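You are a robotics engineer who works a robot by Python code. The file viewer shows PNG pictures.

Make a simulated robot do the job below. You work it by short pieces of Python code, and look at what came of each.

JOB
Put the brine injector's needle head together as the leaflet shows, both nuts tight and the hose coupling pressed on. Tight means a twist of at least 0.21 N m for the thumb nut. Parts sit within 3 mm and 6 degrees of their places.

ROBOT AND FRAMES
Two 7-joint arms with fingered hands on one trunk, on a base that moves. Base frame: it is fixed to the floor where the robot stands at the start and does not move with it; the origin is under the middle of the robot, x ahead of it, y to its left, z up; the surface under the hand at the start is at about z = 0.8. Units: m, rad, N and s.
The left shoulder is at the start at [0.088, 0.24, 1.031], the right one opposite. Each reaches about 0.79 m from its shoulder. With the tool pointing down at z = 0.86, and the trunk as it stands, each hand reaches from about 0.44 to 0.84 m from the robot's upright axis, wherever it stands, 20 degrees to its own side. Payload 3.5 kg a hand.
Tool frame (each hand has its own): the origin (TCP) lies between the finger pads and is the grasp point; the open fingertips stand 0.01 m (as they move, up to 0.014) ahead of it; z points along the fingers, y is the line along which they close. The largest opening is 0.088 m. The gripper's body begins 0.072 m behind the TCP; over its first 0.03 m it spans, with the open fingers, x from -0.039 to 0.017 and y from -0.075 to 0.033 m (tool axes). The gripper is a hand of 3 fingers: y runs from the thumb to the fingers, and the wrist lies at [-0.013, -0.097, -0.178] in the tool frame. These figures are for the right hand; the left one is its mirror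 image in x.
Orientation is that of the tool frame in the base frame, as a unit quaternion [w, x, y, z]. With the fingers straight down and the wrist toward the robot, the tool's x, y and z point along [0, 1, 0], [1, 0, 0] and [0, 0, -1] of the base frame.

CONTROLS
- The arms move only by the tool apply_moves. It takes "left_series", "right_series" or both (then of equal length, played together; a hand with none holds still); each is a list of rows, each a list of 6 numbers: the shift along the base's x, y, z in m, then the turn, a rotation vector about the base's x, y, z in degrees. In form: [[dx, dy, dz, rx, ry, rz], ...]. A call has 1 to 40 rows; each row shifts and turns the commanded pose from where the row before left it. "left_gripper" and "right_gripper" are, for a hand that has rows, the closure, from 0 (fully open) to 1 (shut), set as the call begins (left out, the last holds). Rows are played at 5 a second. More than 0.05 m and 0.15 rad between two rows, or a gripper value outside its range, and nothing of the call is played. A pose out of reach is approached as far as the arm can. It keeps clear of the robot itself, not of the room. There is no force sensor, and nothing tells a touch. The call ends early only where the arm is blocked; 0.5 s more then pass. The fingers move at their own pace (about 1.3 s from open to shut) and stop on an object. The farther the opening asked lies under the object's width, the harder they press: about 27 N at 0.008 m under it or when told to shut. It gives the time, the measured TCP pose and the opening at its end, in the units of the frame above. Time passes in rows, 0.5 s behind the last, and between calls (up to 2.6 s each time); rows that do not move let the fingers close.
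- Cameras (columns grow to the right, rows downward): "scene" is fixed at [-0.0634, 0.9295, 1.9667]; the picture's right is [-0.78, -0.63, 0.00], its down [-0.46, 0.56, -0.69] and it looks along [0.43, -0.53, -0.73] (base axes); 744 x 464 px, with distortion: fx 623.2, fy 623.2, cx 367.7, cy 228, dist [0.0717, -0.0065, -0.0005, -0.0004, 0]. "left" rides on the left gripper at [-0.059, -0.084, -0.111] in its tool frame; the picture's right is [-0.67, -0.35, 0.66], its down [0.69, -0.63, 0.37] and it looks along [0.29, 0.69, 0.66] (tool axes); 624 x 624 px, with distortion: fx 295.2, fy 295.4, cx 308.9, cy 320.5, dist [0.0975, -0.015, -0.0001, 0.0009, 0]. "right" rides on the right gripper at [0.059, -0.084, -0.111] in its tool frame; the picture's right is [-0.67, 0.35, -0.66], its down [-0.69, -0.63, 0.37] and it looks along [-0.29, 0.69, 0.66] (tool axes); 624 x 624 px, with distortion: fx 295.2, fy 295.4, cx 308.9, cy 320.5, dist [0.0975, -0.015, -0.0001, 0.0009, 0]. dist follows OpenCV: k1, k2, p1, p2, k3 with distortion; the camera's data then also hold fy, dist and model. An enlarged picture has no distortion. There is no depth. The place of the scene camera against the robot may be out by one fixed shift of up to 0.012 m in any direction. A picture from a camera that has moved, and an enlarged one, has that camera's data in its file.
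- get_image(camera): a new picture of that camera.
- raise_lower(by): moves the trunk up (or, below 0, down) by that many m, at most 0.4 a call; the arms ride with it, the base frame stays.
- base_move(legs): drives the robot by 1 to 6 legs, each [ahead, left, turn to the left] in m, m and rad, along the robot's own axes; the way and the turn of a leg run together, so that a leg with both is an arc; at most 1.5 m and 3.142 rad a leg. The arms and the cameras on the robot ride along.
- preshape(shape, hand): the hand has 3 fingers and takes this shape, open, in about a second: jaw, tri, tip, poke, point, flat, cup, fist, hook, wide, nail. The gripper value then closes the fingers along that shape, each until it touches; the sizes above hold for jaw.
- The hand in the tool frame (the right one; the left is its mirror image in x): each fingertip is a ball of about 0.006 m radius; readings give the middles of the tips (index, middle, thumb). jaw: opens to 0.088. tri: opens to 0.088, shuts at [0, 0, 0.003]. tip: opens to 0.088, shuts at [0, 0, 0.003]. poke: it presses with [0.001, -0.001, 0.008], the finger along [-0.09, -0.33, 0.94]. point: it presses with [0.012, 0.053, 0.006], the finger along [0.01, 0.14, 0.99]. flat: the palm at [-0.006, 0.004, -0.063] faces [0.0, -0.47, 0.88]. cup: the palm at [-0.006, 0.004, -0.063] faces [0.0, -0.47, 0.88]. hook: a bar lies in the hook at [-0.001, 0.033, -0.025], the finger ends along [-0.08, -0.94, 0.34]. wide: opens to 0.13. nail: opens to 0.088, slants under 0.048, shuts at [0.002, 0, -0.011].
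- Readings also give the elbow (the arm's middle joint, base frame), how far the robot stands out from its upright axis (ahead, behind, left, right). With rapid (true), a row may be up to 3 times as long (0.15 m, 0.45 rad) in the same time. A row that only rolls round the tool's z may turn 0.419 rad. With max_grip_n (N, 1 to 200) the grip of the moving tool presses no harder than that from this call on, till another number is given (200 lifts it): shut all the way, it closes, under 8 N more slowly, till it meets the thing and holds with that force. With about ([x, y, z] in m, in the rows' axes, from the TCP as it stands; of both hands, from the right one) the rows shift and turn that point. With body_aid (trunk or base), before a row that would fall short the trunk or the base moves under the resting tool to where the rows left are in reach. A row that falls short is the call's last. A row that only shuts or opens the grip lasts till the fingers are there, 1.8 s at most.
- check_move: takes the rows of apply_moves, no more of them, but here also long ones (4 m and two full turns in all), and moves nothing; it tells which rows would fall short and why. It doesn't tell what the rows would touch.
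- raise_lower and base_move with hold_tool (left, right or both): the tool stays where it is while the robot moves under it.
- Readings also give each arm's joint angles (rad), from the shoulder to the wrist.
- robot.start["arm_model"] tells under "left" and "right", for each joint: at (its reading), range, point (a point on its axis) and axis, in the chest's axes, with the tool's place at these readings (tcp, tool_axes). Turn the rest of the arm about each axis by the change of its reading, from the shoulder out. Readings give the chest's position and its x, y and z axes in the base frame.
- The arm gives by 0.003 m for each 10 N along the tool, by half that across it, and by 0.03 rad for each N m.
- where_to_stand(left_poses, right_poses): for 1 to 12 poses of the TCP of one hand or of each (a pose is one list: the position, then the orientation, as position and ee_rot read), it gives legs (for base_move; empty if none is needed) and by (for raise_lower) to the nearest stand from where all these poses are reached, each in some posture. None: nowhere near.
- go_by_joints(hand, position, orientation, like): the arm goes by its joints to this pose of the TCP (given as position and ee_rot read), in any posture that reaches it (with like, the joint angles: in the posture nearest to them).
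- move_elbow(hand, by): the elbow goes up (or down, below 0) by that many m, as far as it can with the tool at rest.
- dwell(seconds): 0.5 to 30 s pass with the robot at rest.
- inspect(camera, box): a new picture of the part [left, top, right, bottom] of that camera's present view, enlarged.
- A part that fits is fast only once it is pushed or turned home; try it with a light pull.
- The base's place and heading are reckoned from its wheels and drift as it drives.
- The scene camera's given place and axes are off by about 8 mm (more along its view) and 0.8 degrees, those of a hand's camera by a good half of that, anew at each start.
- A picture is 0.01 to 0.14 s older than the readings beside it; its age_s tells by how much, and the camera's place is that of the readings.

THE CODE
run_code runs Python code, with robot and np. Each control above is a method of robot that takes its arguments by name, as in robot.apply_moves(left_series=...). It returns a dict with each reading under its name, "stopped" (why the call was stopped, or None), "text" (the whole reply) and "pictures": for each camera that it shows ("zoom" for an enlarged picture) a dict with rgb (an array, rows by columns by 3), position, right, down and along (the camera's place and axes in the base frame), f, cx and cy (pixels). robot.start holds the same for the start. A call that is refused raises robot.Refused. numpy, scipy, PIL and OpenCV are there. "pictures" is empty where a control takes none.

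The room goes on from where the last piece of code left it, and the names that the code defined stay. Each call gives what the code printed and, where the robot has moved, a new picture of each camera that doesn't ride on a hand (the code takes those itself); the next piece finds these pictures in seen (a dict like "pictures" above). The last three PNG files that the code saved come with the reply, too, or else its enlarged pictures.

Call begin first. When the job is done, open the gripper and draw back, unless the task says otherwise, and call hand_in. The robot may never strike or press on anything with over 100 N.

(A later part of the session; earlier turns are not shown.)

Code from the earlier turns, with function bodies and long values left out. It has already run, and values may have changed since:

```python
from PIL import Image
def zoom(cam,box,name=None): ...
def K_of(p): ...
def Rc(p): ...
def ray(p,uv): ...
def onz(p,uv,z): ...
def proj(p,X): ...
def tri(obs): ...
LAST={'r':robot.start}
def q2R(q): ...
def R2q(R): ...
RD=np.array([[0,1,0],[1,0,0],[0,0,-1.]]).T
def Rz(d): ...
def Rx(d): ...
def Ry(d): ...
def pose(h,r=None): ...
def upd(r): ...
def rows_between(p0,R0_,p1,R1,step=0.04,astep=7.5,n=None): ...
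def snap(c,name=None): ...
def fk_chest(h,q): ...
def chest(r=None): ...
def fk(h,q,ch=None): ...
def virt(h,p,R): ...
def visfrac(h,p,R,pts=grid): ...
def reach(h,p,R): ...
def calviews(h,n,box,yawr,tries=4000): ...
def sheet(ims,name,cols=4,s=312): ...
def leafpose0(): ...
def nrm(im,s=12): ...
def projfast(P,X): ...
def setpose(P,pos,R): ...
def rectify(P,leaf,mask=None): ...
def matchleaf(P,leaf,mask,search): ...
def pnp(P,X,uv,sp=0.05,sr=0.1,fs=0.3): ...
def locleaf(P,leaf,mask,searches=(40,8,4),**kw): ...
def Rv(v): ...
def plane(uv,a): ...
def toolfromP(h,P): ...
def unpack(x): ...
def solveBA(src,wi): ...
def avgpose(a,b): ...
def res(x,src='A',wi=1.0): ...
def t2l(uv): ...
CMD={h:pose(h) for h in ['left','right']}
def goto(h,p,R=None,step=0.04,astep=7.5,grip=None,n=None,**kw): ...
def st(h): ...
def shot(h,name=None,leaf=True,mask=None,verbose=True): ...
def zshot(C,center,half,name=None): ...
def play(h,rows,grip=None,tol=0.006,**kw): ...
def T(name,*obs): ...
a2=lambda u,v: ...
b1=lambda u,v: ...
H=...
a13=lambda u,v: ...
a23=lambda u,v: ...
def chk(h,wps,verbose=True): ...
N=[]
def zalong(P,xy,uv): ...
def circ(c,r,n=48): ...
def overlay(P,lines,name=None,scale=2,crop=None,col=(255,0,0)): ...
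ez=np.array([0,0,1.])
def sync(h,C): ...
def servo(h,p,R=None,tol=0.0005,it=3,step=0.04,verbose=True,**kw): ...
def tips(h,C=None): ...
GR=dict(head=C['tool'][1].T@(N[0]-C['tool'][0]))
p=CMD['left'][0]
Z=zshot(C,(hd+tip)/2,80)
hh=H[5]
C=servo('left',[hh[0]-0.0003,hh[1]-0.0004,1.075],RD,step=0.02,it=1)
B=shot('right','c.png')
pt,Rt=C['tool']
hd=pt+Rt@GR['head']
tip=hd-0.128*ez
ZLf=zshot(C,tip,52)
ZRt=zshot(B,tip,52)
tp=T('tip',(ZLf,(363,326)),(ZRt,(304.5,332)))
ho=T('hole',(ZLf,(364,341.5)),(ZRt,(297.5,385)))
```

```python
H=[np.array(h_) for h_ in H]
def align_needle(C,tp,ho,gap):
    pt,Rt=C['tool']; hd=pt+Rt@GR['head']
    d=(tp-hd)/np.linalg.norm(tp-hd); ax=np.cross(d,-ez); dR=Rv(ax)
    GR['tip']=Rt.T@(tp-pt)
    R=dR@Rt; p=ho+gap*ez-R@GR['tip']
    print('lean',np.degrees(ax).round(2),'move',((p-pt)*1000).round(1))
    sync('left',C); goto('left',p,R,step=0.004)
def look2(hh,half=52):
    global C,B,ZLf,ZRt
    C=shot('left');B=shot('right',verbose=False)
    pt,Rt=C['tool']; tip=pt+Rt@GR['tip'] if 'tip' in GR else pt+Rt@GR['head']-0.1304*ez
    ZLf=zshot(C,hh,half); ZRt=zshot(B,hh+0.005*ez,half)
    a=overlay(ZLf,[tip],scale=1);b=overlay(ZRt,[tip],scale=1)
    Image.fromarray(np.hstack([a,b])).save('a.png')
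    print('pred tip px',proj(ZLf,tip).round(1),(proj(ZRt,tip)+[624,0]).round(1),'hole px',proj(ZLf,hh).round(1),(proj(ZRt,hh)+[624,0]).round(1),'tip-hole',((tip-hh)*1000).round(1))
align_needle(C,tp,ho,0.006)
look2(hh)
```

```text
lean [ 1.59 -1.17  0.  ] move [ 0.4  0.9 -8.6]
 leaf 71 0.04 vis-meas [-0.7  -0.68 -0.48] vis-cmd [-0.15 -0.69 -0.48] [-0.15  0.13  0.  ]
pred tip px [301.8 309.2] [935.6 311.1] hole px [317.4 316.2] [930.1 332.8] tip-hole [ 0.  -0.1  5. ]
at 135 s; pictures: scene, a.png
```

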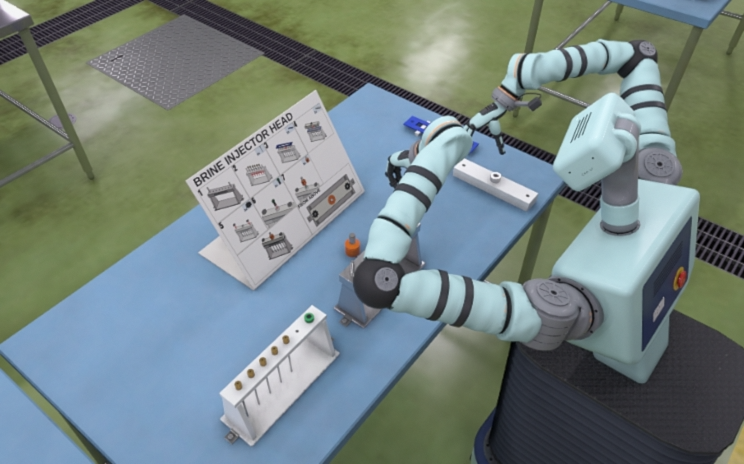

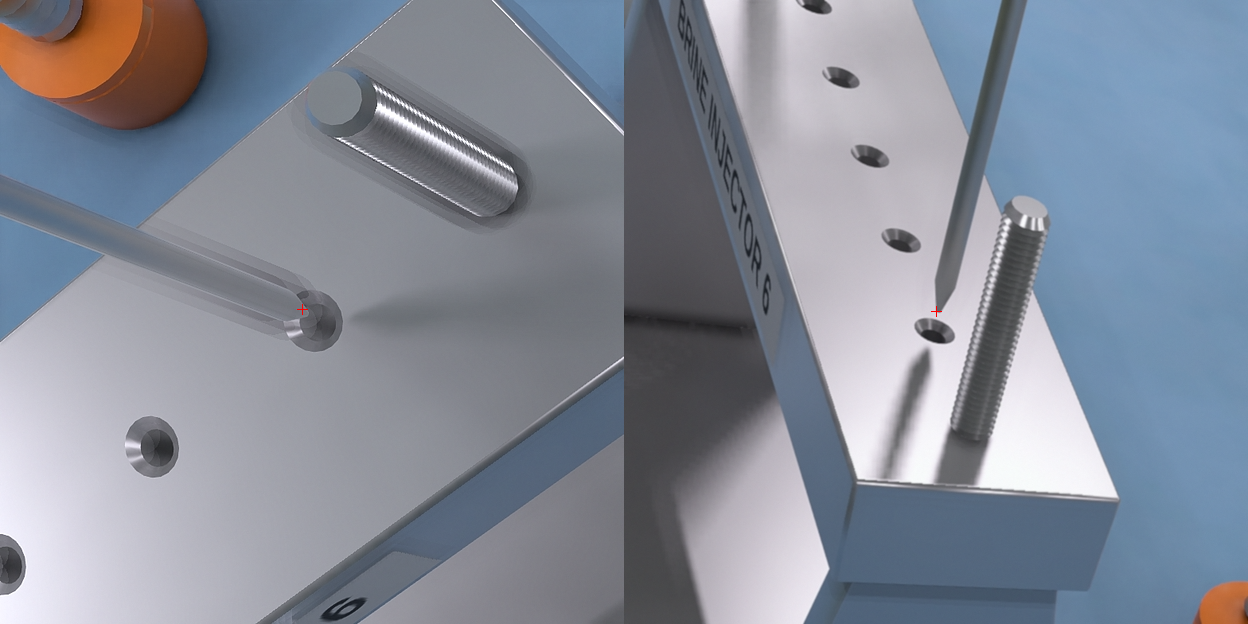

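```python
sync('left',C)
p=CMD['left'][0]
goto('left',p+[0,0,-0.030],step=0.003); st('left'); print(LAST['r']['left_fingertips'])
look2(hh,100)
```

```text
left p [0.504  0.1457 1.0357] rv [ 1.54 -1.05  0.16] meas-cmd mm [ 0.2 -0.1 -0.3] [0.05 0.02 0.05] w 0.0052 q [1.847, 1.178, -0.845, 2.124, 2.142, -2.229, 2.082]
[[-0.0067, 0.0071, 0.0021], [0.0072, 0.0077, 0.0035], [0.0016, -0.0108, 0.0024]]
 leaf 74 0.03 vis-meas [-0.31  0.08  1.15] vis-cmd [-0.33  0.78  0.3 ] [-0.   -0.02  0.  ]
pred tip px [366.  337.9] [915.8 369.8] hole px [321.8 317.5] [929.6 317.2] tip-hole [ -0.3   0.7 -24.7]
at 138 s; pictures: scene, a.png
```

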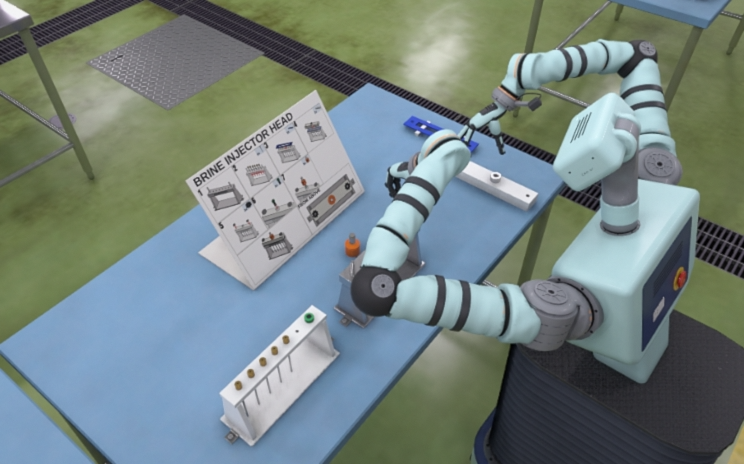

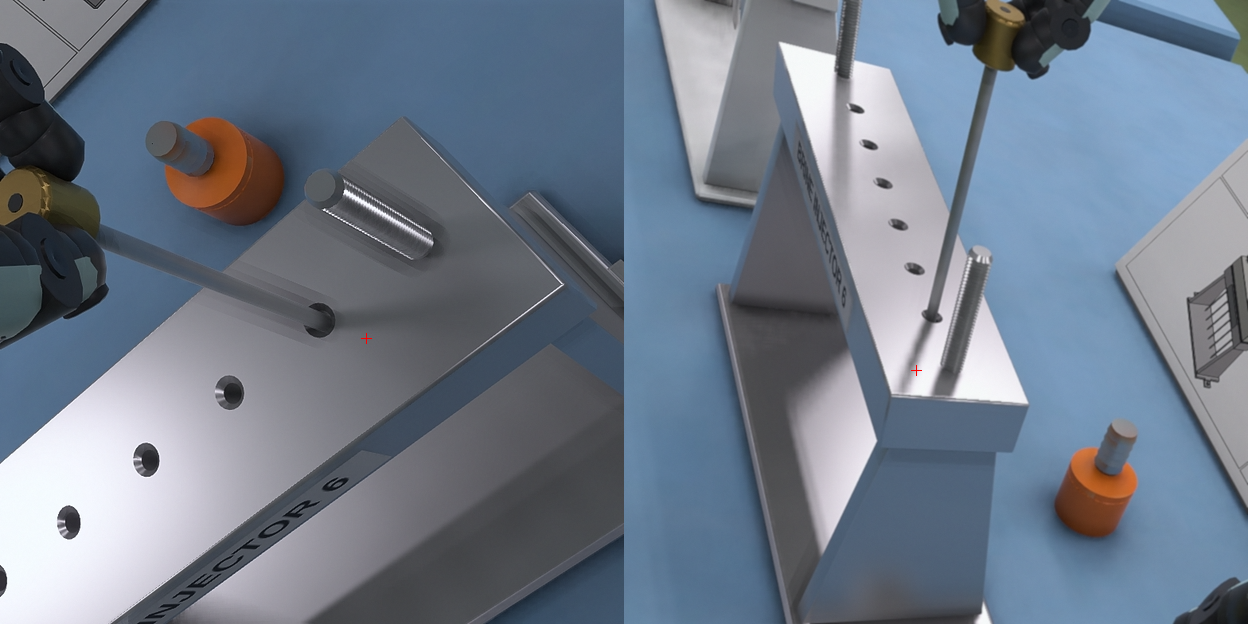

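```python
sync('left',C)
pt,Rt=C['tool']
pend=np.array([hh[0],hh[1],0.9470])+[0.0002,0.0003,0]-Rt@GR['head']
goto('left',pend+[0,0,0.008],step=0.01)
goto('left',pend,step=0.002); st('left'); print(LAST['r']['left_fingertips'])
look2(hh,52)
Image.open('a.png').save('b.png')
play('left',[[0]*6]*2,0.65)
sync('left',C)
goto('left',pend+[0,0,0.07],RD,step=0.015); st('left')
look2(hh,52)
```

```text
left p [0.504  0.1458 0.9466] rv [ 1.54 -1.05  0.16] meas-cmd mm [ 0.3 -0.1  2.1] [0.05 0.05 0.05] w 0.0046 q [1.569, 1.127, -0.836, 2.257, 1.859, -2.157, 2.107]
[[-0.0058, 0.0082, 0.0035], [0.0072, 0.0077, 0.0035], [0.0013, -0.0117, 0.0029]]
 leaf 105 0.04 vis-meas [-0.21  0.28 -0.63] vis-cmd [ 0.04 -0.34  0.79] [ 0.   -0.06  0.02]
pred tip px [865.8 526.9] [835.3 743.8] hole px [313.9 317. ] [931.4 334.2] tip-hole [   0.1   -0.4 -115.8]
left p [0.5043 0.1459 1.0147] rv [ 0.49 -0.16  0.  ] meas-cmd mm [ 0.6 -0.   0.2] [ 0.49 -0.16 -0.  ] w 0.0309 q [1.726, 1.154, -0.801, 2.152, 2.072, -2.211, 2.082]
 leaf 78 0.03 vis-meas [ 0.5  -0.11 -0.7 ] vis-cmd [ 0.92  0.09 -1.07] [ 0.35 -0.06  0.08]
pred tip px [510.1 382.9] [885.9 528.7] hole px [317.3 317.3] [934.9 331.2] tip-hole [ -1.4  -2.5 -47.6]
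at 145 s; pictures: scene, b.png, a.png
```

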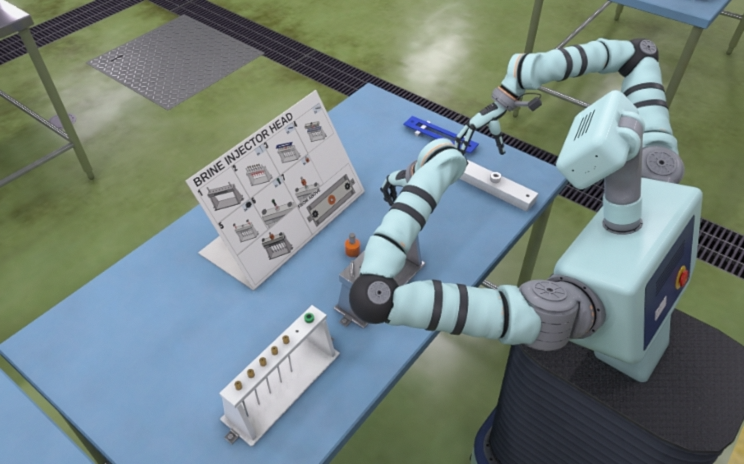

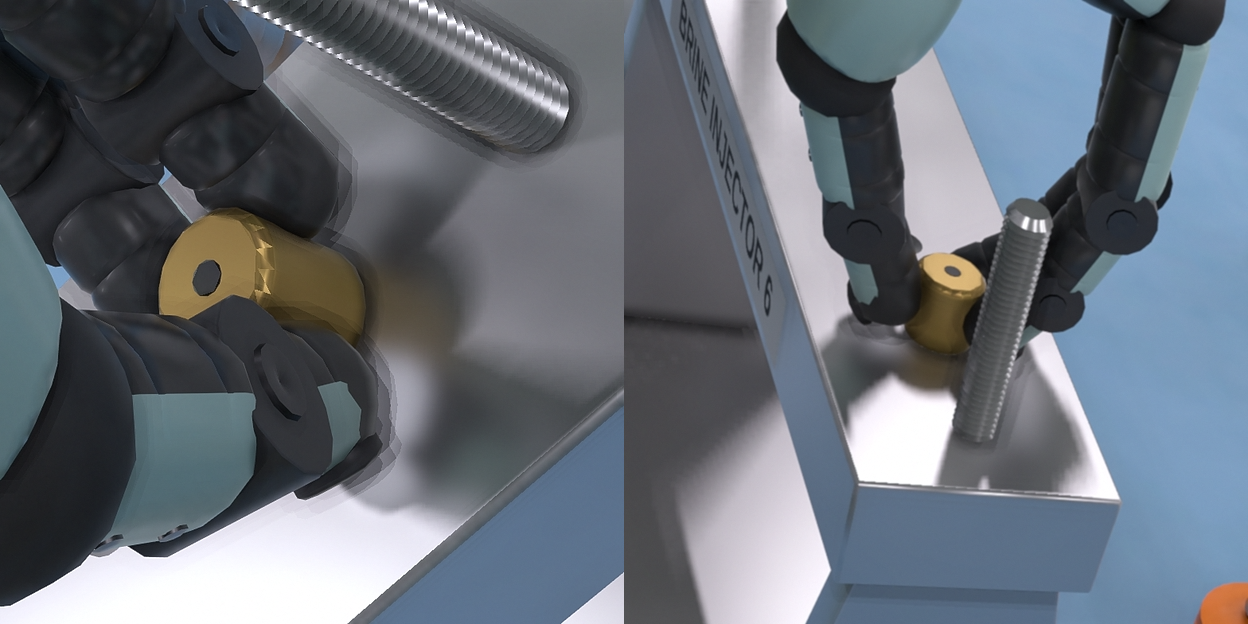

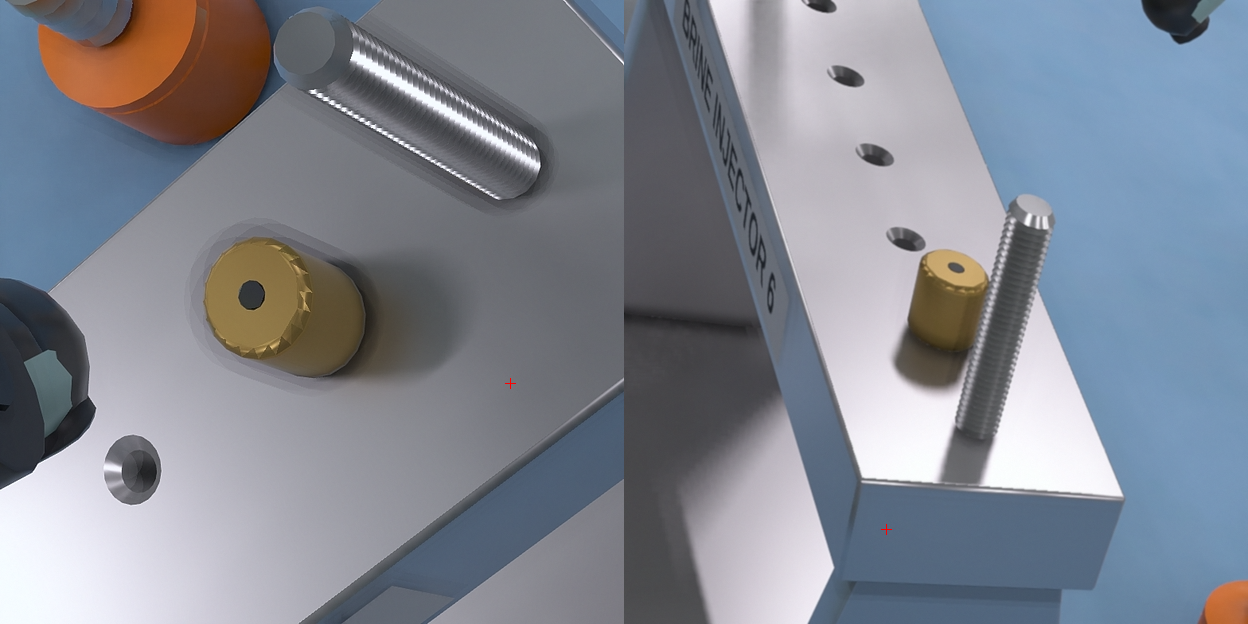

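```python
T('head',(ZLf,(252,295)),(ZRt,(956-624,268)))
def pick_needle(i):
    global C,GR
    n=N[i]
    p=CMD['left'][0]
    goto('left',[p[0],p[1],1.03],RD,grip=0.62)
    goto('left',[n[0],n[1],1.03],RD)
    C=servo('left',[n[0]-0.0003,n[1]-0.0003,0.958],RD,it=1,step=0.025)
    Z=zshot(C,n,60); a=overlay(Z,[circ(n,0.0065),n],scale=1)
    goto('left',[n[0]-0.0003,n[1]-0.0003,0.9397],RD,step=0.01)
    r=play('left',[[0]*6]*2,1.0,max_grip_n=10); print(r['left_width'],r['left_fingertips'])
    C=shot('left')
    GR=dict(head=C['tool'][1].T@(n-C['tool'][0])); print(GR)
    Z=zshot(C,n,60); b=overlay(Z,[circ(n,0.0065),n],scale=1)
    Image.fromarray(np.hstack([a,b])).save('b.png')
    assert 0.003<r['left_width']<0.012
    p=CMD['left'][0]
    goto('left',p+[0,0,0.03],step=0.008)
    goto('left',p+[0,0,0.135],step=0.015)
    goto('left',[p[0],p[1],1.13],step=0.02)
def carry(hh):
    global C
    goto('left',[hh[0],hh[1],1.13],RD,step=0.03)
    C=servo('left',[hh[0]-0.0003,hh[1]-0.0004,1.073],RD,step=0.015,it=0); st('left')
    look2(hh,52)
hh=H[4]
pick_needle(1); carry(hh)
```

```text
head [0.5047 0.1466 0.9466] [0.5 0.5]
  servo True [ 0.48  0.32 -1.58] [ 0.16 -0.02 -0.2 ]
  servo True [ 0.62 -0.29 -0.13] [ 0.17 -0.01 -0.18]
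0.0063 [[-0.008, 0.008, 0.0037], [0.007, 0.0068, 0.0029], [0.0004, -0.0106, 0.0016]]
 leaf 32 0.03 vis-meas [ 0.01 -0.3   0.11] vis-cmd [-1.02  0.73  0.14] [0.12 0.05 0.26]
{'head': array([-0.0004,  0.0013, -0.0011])}
  servo True [-2.36  0.2   0.94] [-0.26  0.01  0.27]
left p [0.5006 0.1735 1.0734] rv [-0.24  0.08  0.32] meas-cmd mm [-0.  -0.3 -0.5] [0.02 0.07 0.05] w 0.0056 q [-0.201, 2.489, 1.005, 1.911, 2.232, -1.361, 1.463]
 leaf 81 0.04 vis-meas [-0.15 -0.19  0.  ] vis-cmd [-0.01 -0.01 -0.01] [ 0. -0.  0.]
pred tip px [295.5 308. ] [939.2 281.4] hole px [320.1 316.8] [934.4 333. ] tip-hole [-1.3 -0.6 11.6]
at 163 s; pictures: scene, b.png, a.png
```

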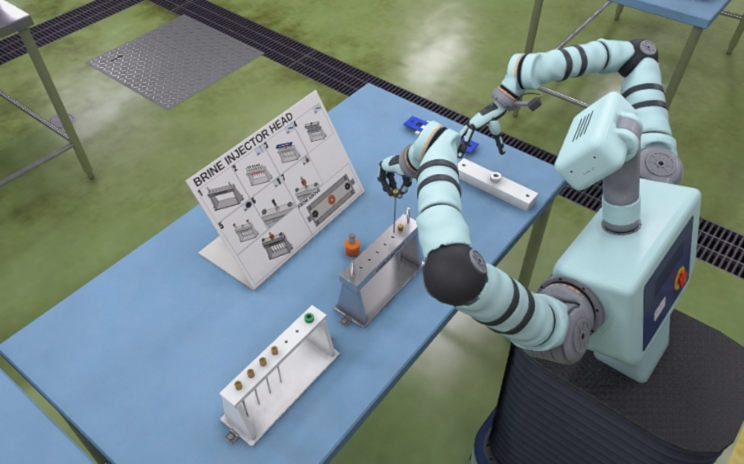

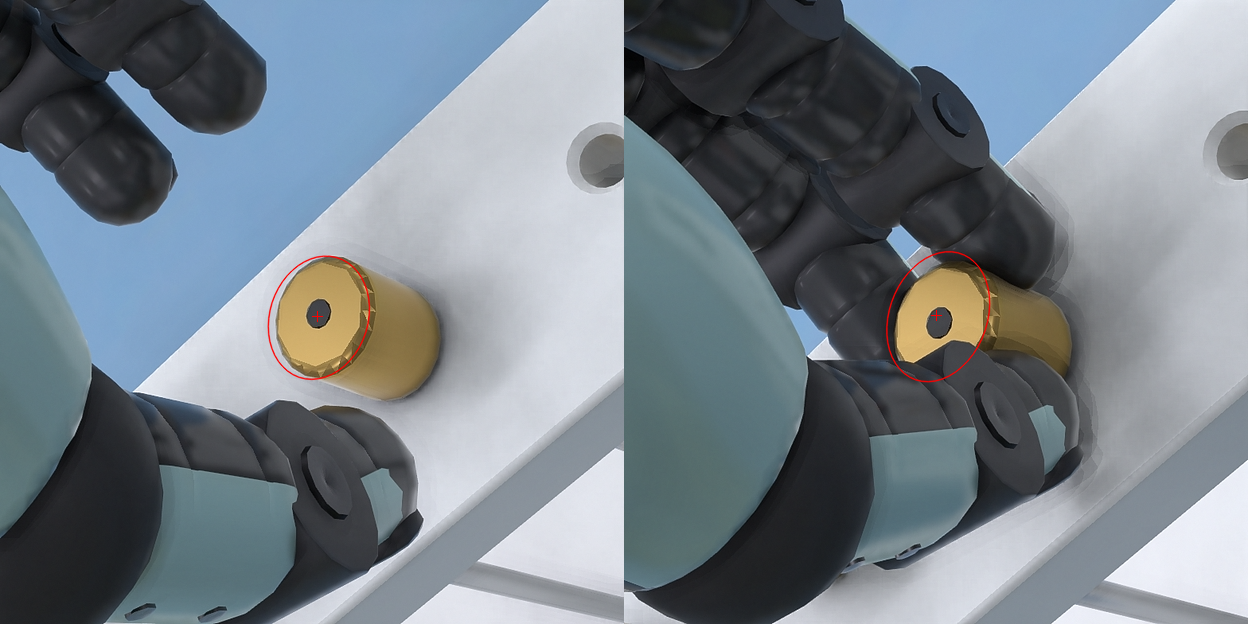

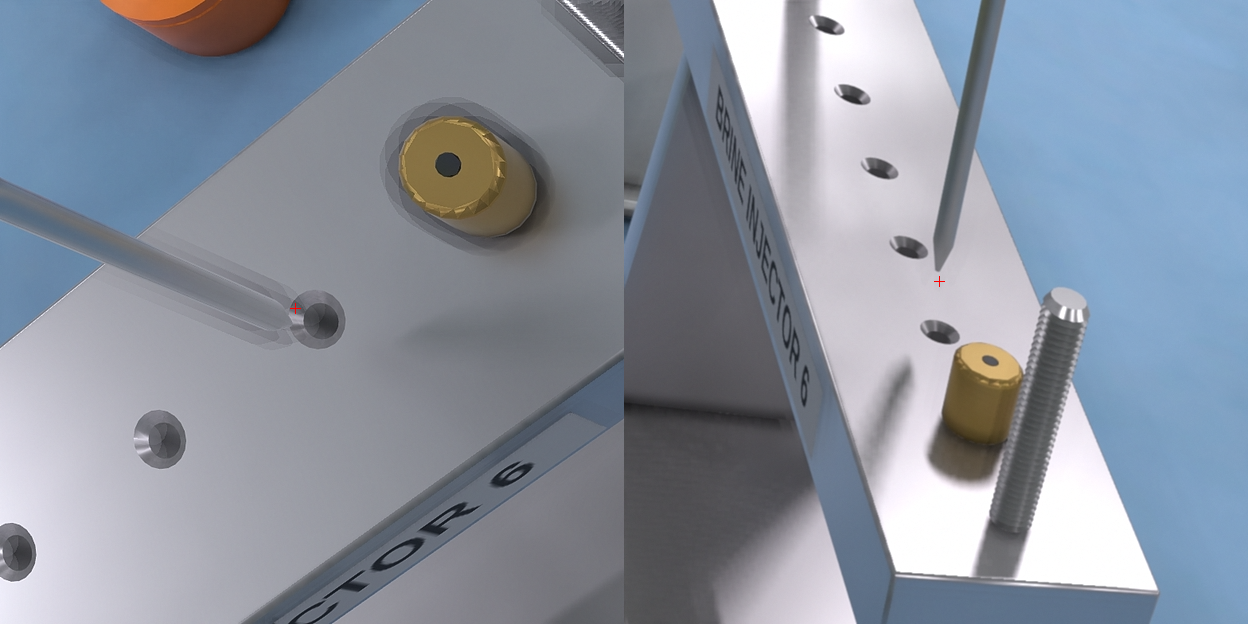

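```python
def fix(tl,tr,hl,hr,gap=0.006):
    global tp,ho
    tp=T('tip',(ZLf,tl),(ZRt,(tr[0]-624,tr[1]))); ho=T('hole',(ZLf,hl),(ZRt,(hr[0]-624,hr[1])))
    pt,Rt=C['tool']; hd=pt+Rt@GR['head']; print('len',np.linalg.norm(tp-hd),'hole err',(ho-hh)*1000)
    align_needle(C,tp,ho,gap); look2(hh)
fix((291,323),(938,271),(317,319),(940,331.5))
```

```text
tip [0.5011 0.1747 0.9458] [0.68 0.68]
hole [0.5039 0.1745 0.9332] [0.59 0.59]
len 0.1292483817255342 hole err [0.5925 0.4715 0.0813]
lean [-0.59 -0.38  0.  ] move [ 1.9  1.1 -6.7]
 leaf 81 0.04 vis-meas [ 0.7  -0.36 -0.1 ] vis-cmd [ 0.39 -0.25  0.71] [ 0.19  0.12 -0.03]
pred tip px [293.8 306.2] [944.6 301.5] hole px [321.4 316.7] [935.2 333.4] tip-hole [0.7 0.6 6.8]
at 164 s; pictures: scene, a.png
```

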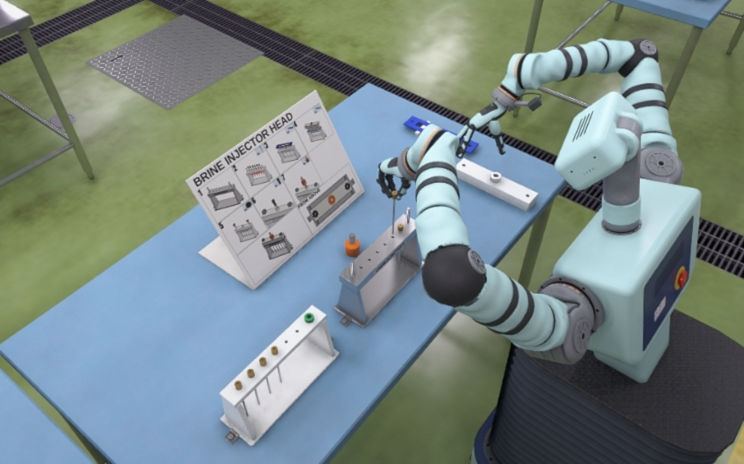

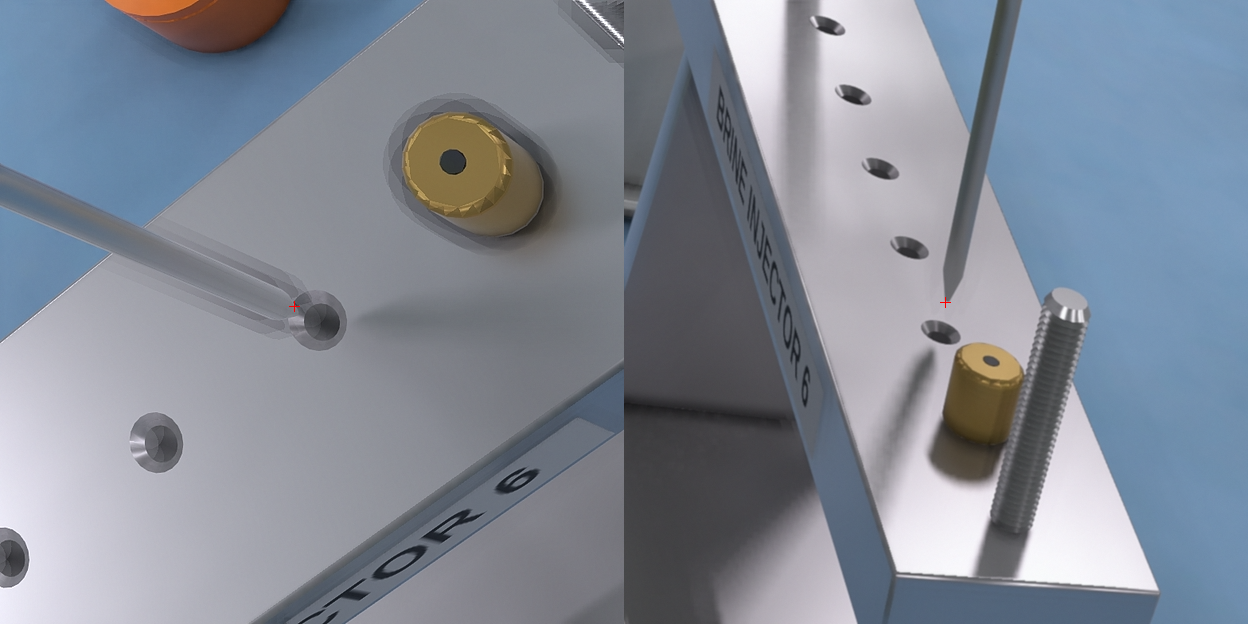

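```python
def enter():
    sync('left',C); pt,Rt=C['tool']; tip=pt+Rt@GR['tip']
    d=ho-tip; d[2]=0
    goto('left',pt+d+[0,0,-0.025],step=0.003); st('left')
    look2(hh,100)
def seat():
    sync('left',C); pt,Rt=C['tool']
    pend=np.array([ho[0],ho[1],0.9466])-Rt@GR['head']
    goto('left',pend+[0,0,0.008],step=0.01)
    goto('left',pend,step=0.002); st('left')
    play('left',[[0]*6]*2,0.65)
    goto('left',pend+[0,0,0.07],RD,step=0.015)
    look2(hh,52); Image.open('a.png').save('c.png')
    sync('left',C)
enter()
```

```text
left p [0.5021 0.1744 1.0429] rv [-0.49 -0.32  0.32] meas-cmd mm [-0.7 -0.1 -0.1] [ 0.17 -0.07  0.08] w 0.0056 q [-0.234, 2.478, 0.97, 1.983, 2.128, -1.272, 1.503]
 leaf 89 0.04 vis-meas [0.12 0.47 0.4 ] vis-cmd [-0.38  0.33  0.16] [-0.    0.01  0.03]
pred tip px [346.6 333.3] [924.5 355.9] hole px [319.1 318.8] [933.  316.8] tip-hole [  0.2   0.8 -18. ]
at 166 s; pictures: scene, a.png
```

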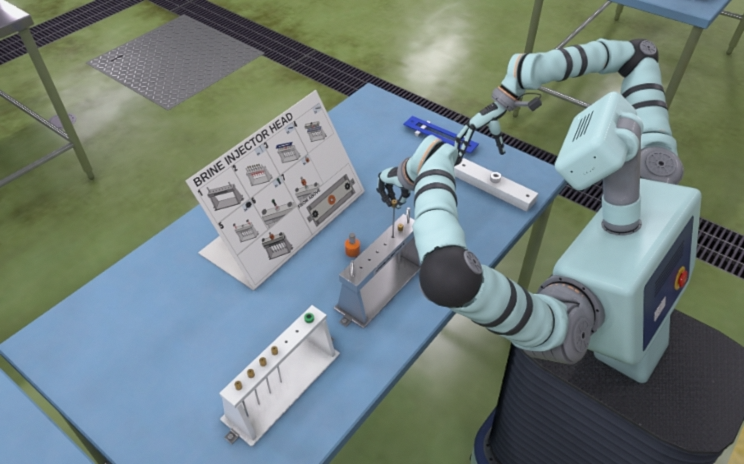

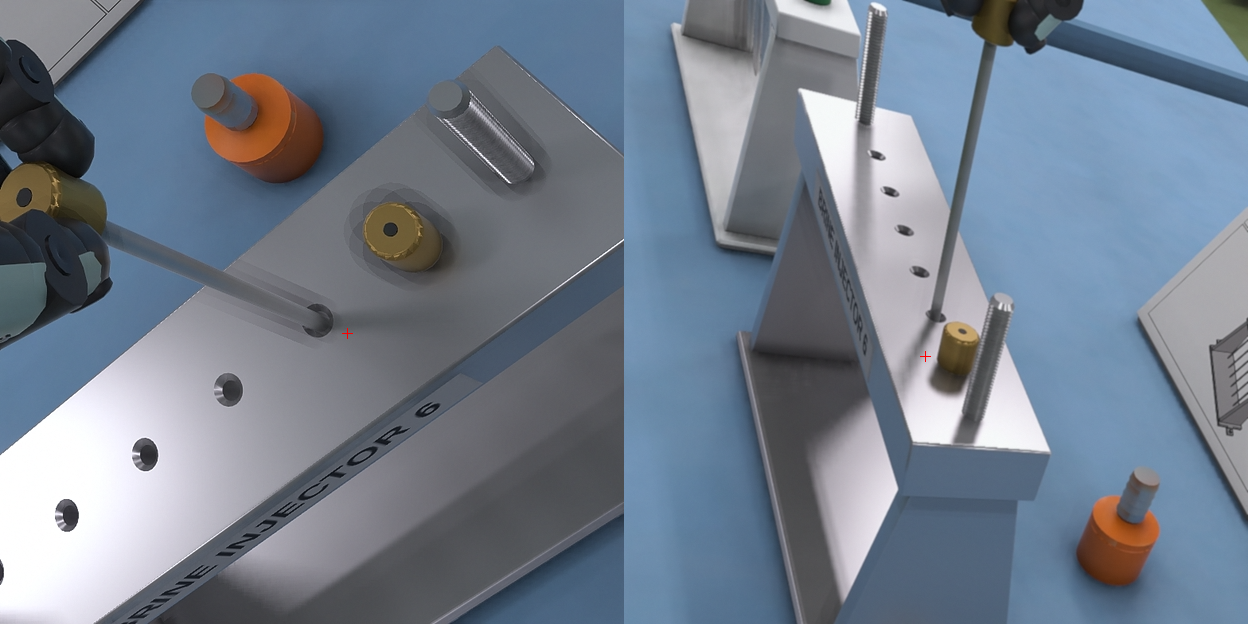

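```python
seat()
hh=H[3]
pick_needle(2); carry(hh)
```

```text
left p [0.5025 0.1739 0.9453] rv [-0.49 -0.32  0.32] meas-cmd mm [-0.  -1.  -0.2] [ 0.17 -0.08  0.05] w 0.0048 q [-0.436, 2.487, 0.944, 2.145, 1.752, -1.103, 1.721]
 leaf 99 0.04 vis-meas [ 0.05  0.63 -0.37] vis-cmd [-0.42  0.55 -0.89] [-0.33  0.18 -0.26]
pred tip px [473.3 403.4] [883.4 515.1] hole px [319.  317.6] [930.2 334.1] tip-hole [ -1.1   2.2 -46.6]
  servo True [ 0.26 -0.42  0.1 ] [ 0.   -0.16  0.33]
  servo True [ 0.85  0.15 -0.64] [-0.09 -0.1  -0.18]
0.0071 [[-0.0077, 0.009, 0.0027], [0.0091, 0.01, 0.0039], [0.0006, -0.0078, 0.0015]]
 leaf 28 0.03 vis-meas [ 0.1  -0.68 -0.56] vis-cmd [-1.08 -0.5   0.28] [-0.07 -0.08 -0.18]
{'head': array([ 0.0008,  0.0014, -0.0012])}
  servo True [-0.21 -1.16 -0.32] [0.28 0.24 0.28]
left p [0.502  0.2002 1.0727] rv [0.24 0.24 0.4 ] meas-cmd mm [-0.4 -0.3  0. ] [-0.04  0.01  0.12] w 0.0063 q [-0.229, 2.414, 1.028, 1.913, 2.22, -1.412, 1.422]
 leaf 96 0.04 vis-meas [ 0.66  0.09 -0.16] vis-cmd [-0.   -0.01  0.01] [0. 0. 0.]
pred tip px [286.7 298.4] [945.6 290. ] hole px [317.5 319.7] [931.5 334.1] tip-hole [ 0.9 -0.8 10.4]
at 190 s; pictures: scene, c.png, b.png, a.png
```

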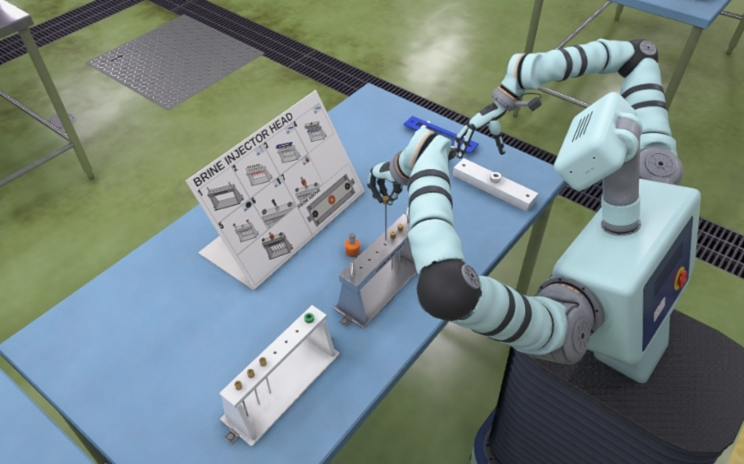

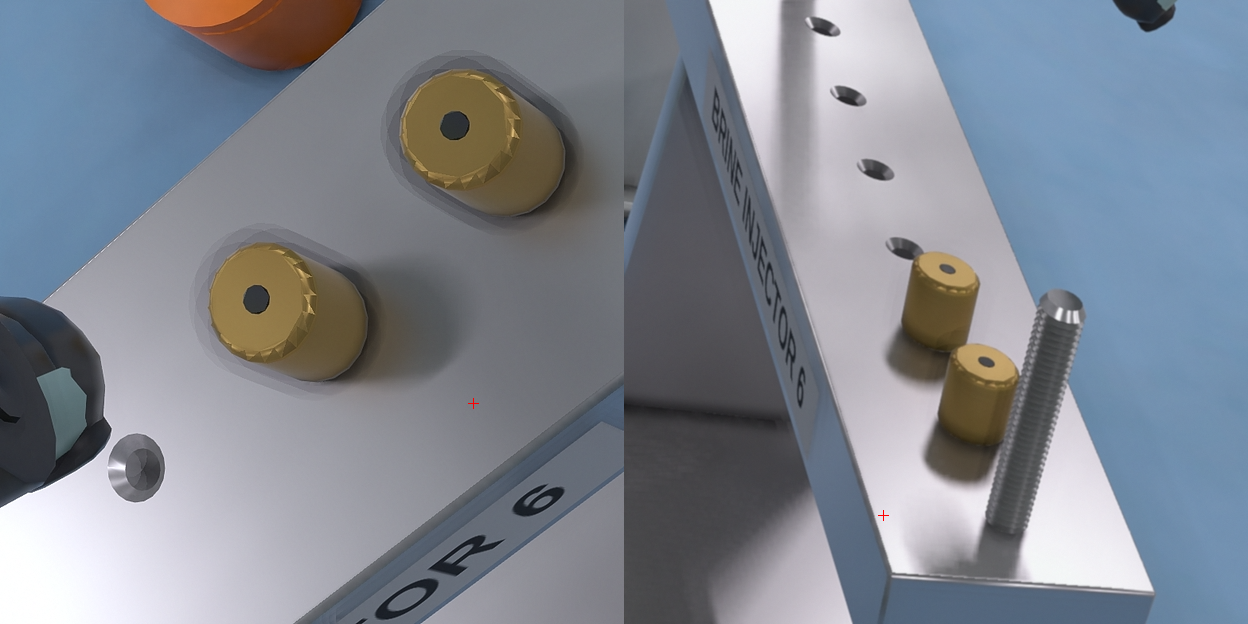

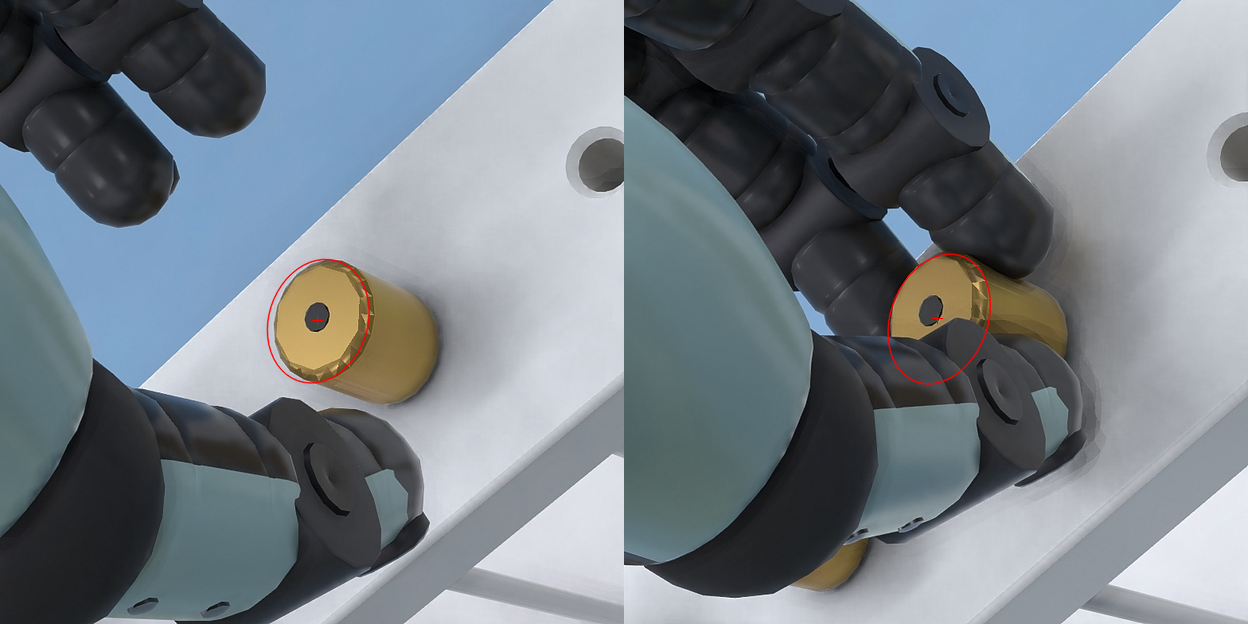

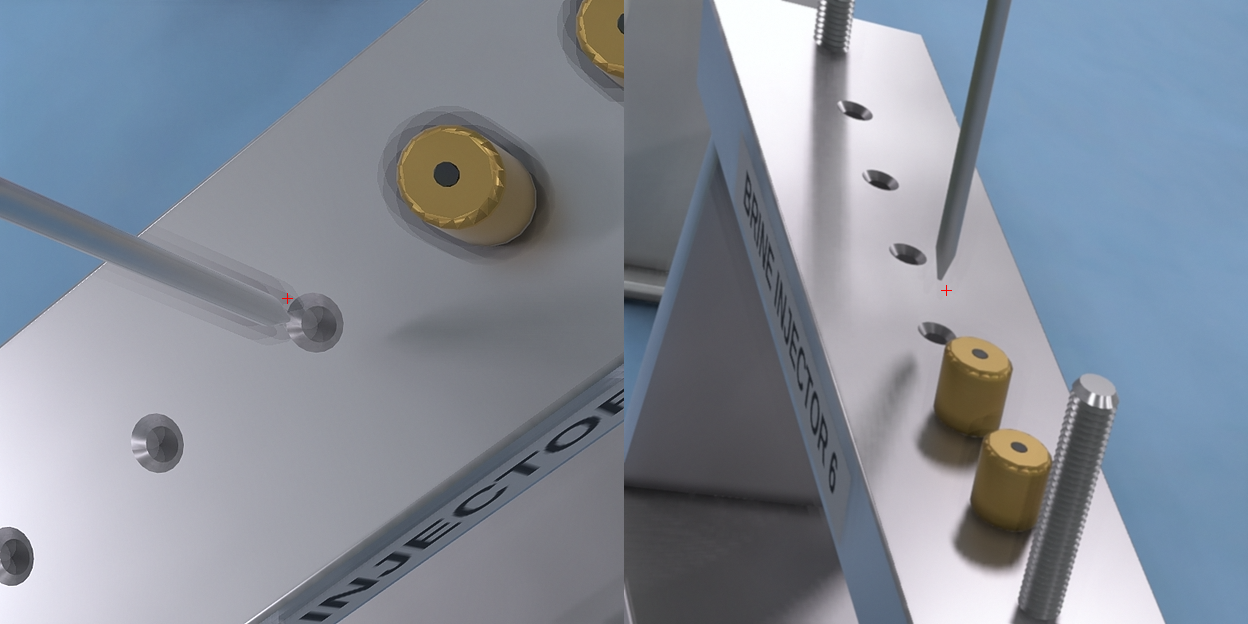

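```python
fix((293,319),(940,279),(314.5,322.5),(937,333))
Image.open('a.png').save('b.png')
enter()
```

```text
tip [0.5016 0.2018 0.9451] [0.86 0.86]
hole [0.5035 0.2026 0.9331] [0.62 0.62]
len 0.12879888993177363 hole err [ 0.5976  0.5347 -0.0087]
lean [-0.21 -0.97  0.  ] move [-0.3  1.3 -6. ]
 leaf 94 0.04 vis-meas [-0.06  0.81  0.93] vis-cmd [0.35 0.02 0.92] [ 0.12 -0.2  -0.34]
pred tip px [283.3 301.2] [944.  301.8] hole px [316.5 315.6] [932. 334.] tip-hole [1.4 0.8 6.9]
left p [0.5015 0.2015 1.0425] rv [ 0.16 -0.81 -0.16] meas-cmd mm [-0.2 -0.1 -0.1] [-0.03  0.12 -0.1 ] w 0.0063 q [-0.255, 2.386, 0.995, 2.005, 2.096, -1.321, 1.466]
 leaf 99 0.04 vis-meas [-0.03 -0.15 -0.55] vis-cmd [ 0.3   0.43 -0.31] [-0.05  0.04 -0.04]
pred tip px [347.3 330.6] [925.7 357.1] hole px [319.6 317.8] [931.9 316.7] tip-hole [  0.8   0.8 -18.4]
at 192 s; pictures: scene, b.png, a.png
```

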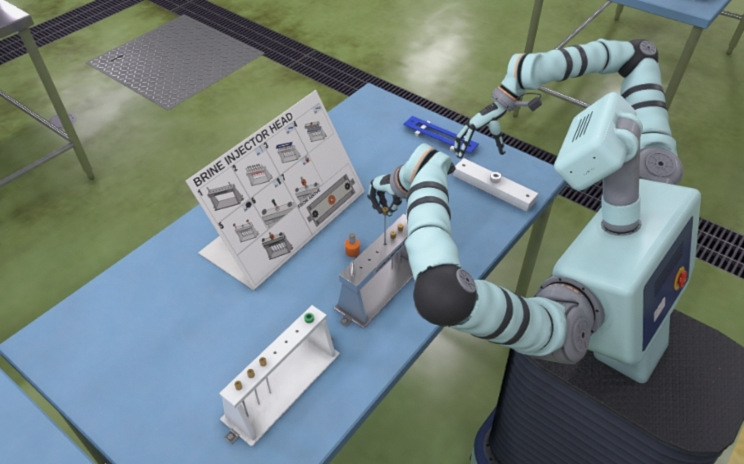

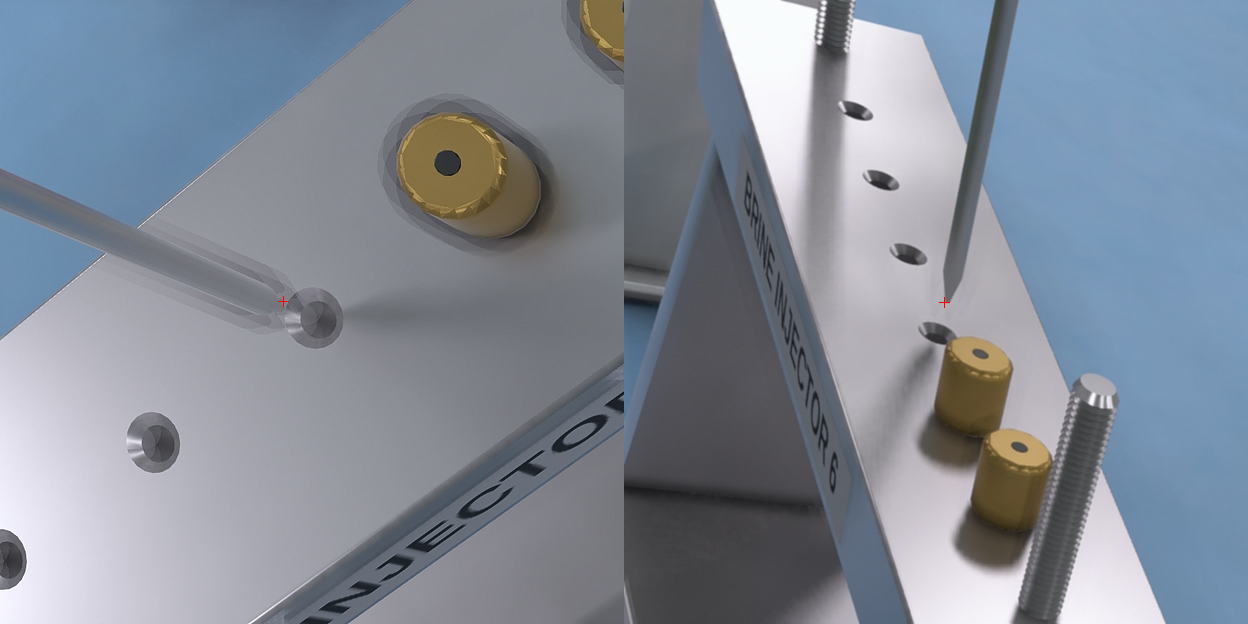

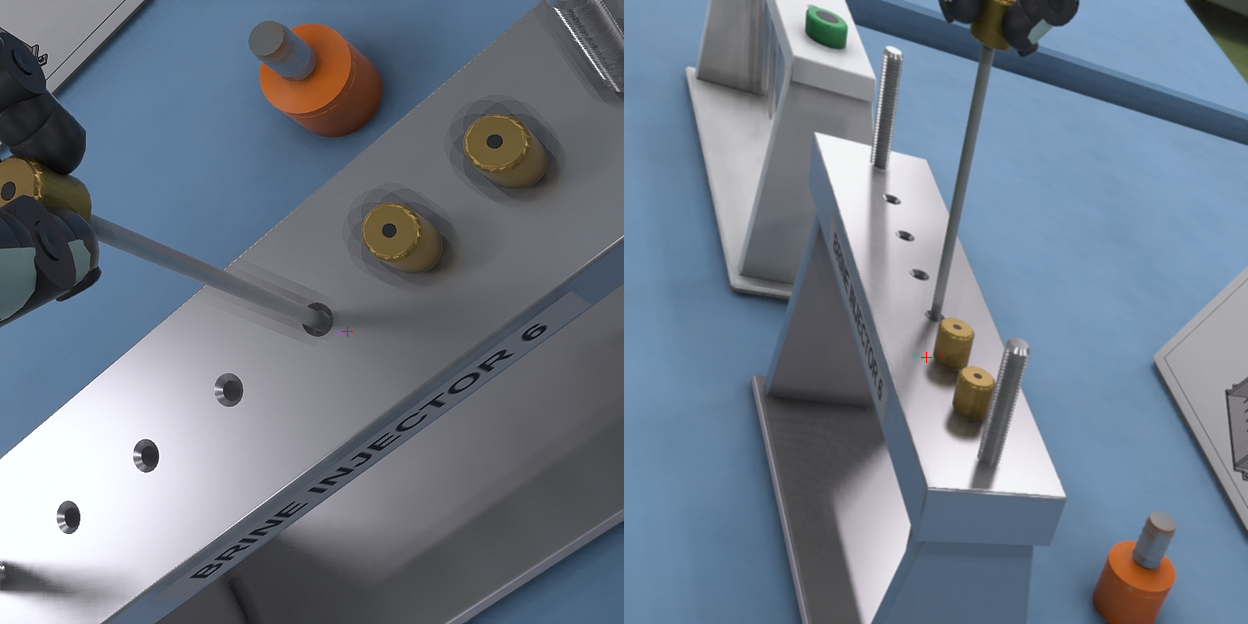

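```python
seat()
goto('right',[0.42,-0.06,1.03],Rz(38)@Rx(20)@RD); st('right')
hh=H[2]
pick_needle(3); carry(hh)
```

```text
left p [0.5021 0.2029 0.9471] rv [ 0.16 -0.97 -0.16] meas-cmd mm [-0.   1.1  1.7] [ 0.02 -0.08 -0.06] w 0.006 q [-0.429, 2.403, 0.913, 2.169, 1.721, -1.108, 1.66]
 leaf 103 0.04 vis-meas [ 0.41  0.35 -0.23] vis-cmd [-0.65 -0.2   0.49] [ 0.07 -0.16 -0.13]
pred tip px [480.4 392.2] [891.4 510.3] hole px [316.5 316.6] [932.7 329. ] tip-hole [ -1.3   0.3 -44.8]
right p [ 0.4222 -0.0604  1.0279] rv [18.83  6.88 37.74] meas-cmd mm [ 2.2 -0.4 -2.1] [-0.47  0.07  0.18] w 0.0877 q [2.211, 1.407, -1.388, 2.236, 2.194, -1.03, 1.101]
  servo True [ 0.81  0.89 -0.48] [-0.2   0.22  0.32]
  servo True [-0.21  0.21 -0.59] [ 0.11 -0.11 -0.11]
0.0039 [[-0.0077, 0.0081, 0.0029], [0.0064, 0.0096, 0.0037], [-0.0007, -0.0095, 0.0033]]
{'head': array([ 0.0024,  0.0003, -0.0018])}
  servo True [ 0.35 -1.72  0.68] [0.07 0.   0.27]
left p [0.5029 0.2281 1.0739] rv [0.16 0.   0.16] meas-cmd mm [0.4 0.2 0.2] [ 0.09 -0.   -0.1 ] w 0.0047 q [-0.187, 2.342, 0.969, 1.92, 2.215, -1.407, 1.353]
 leaf 109 0.04 vis-meas [ 0.53 -0.01 -0.25] vis-cmd [-0. -0. -0.] [ 0. -0.  0.]
pred tip px [280.2 300. ] [947.3 277.4] hole px [320.3 315.1] [935.4 330.8] tip-hole [ 0.3  0.3 12.1]
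at 217 s; pictures: scene, c.png, b.png, a.png
```

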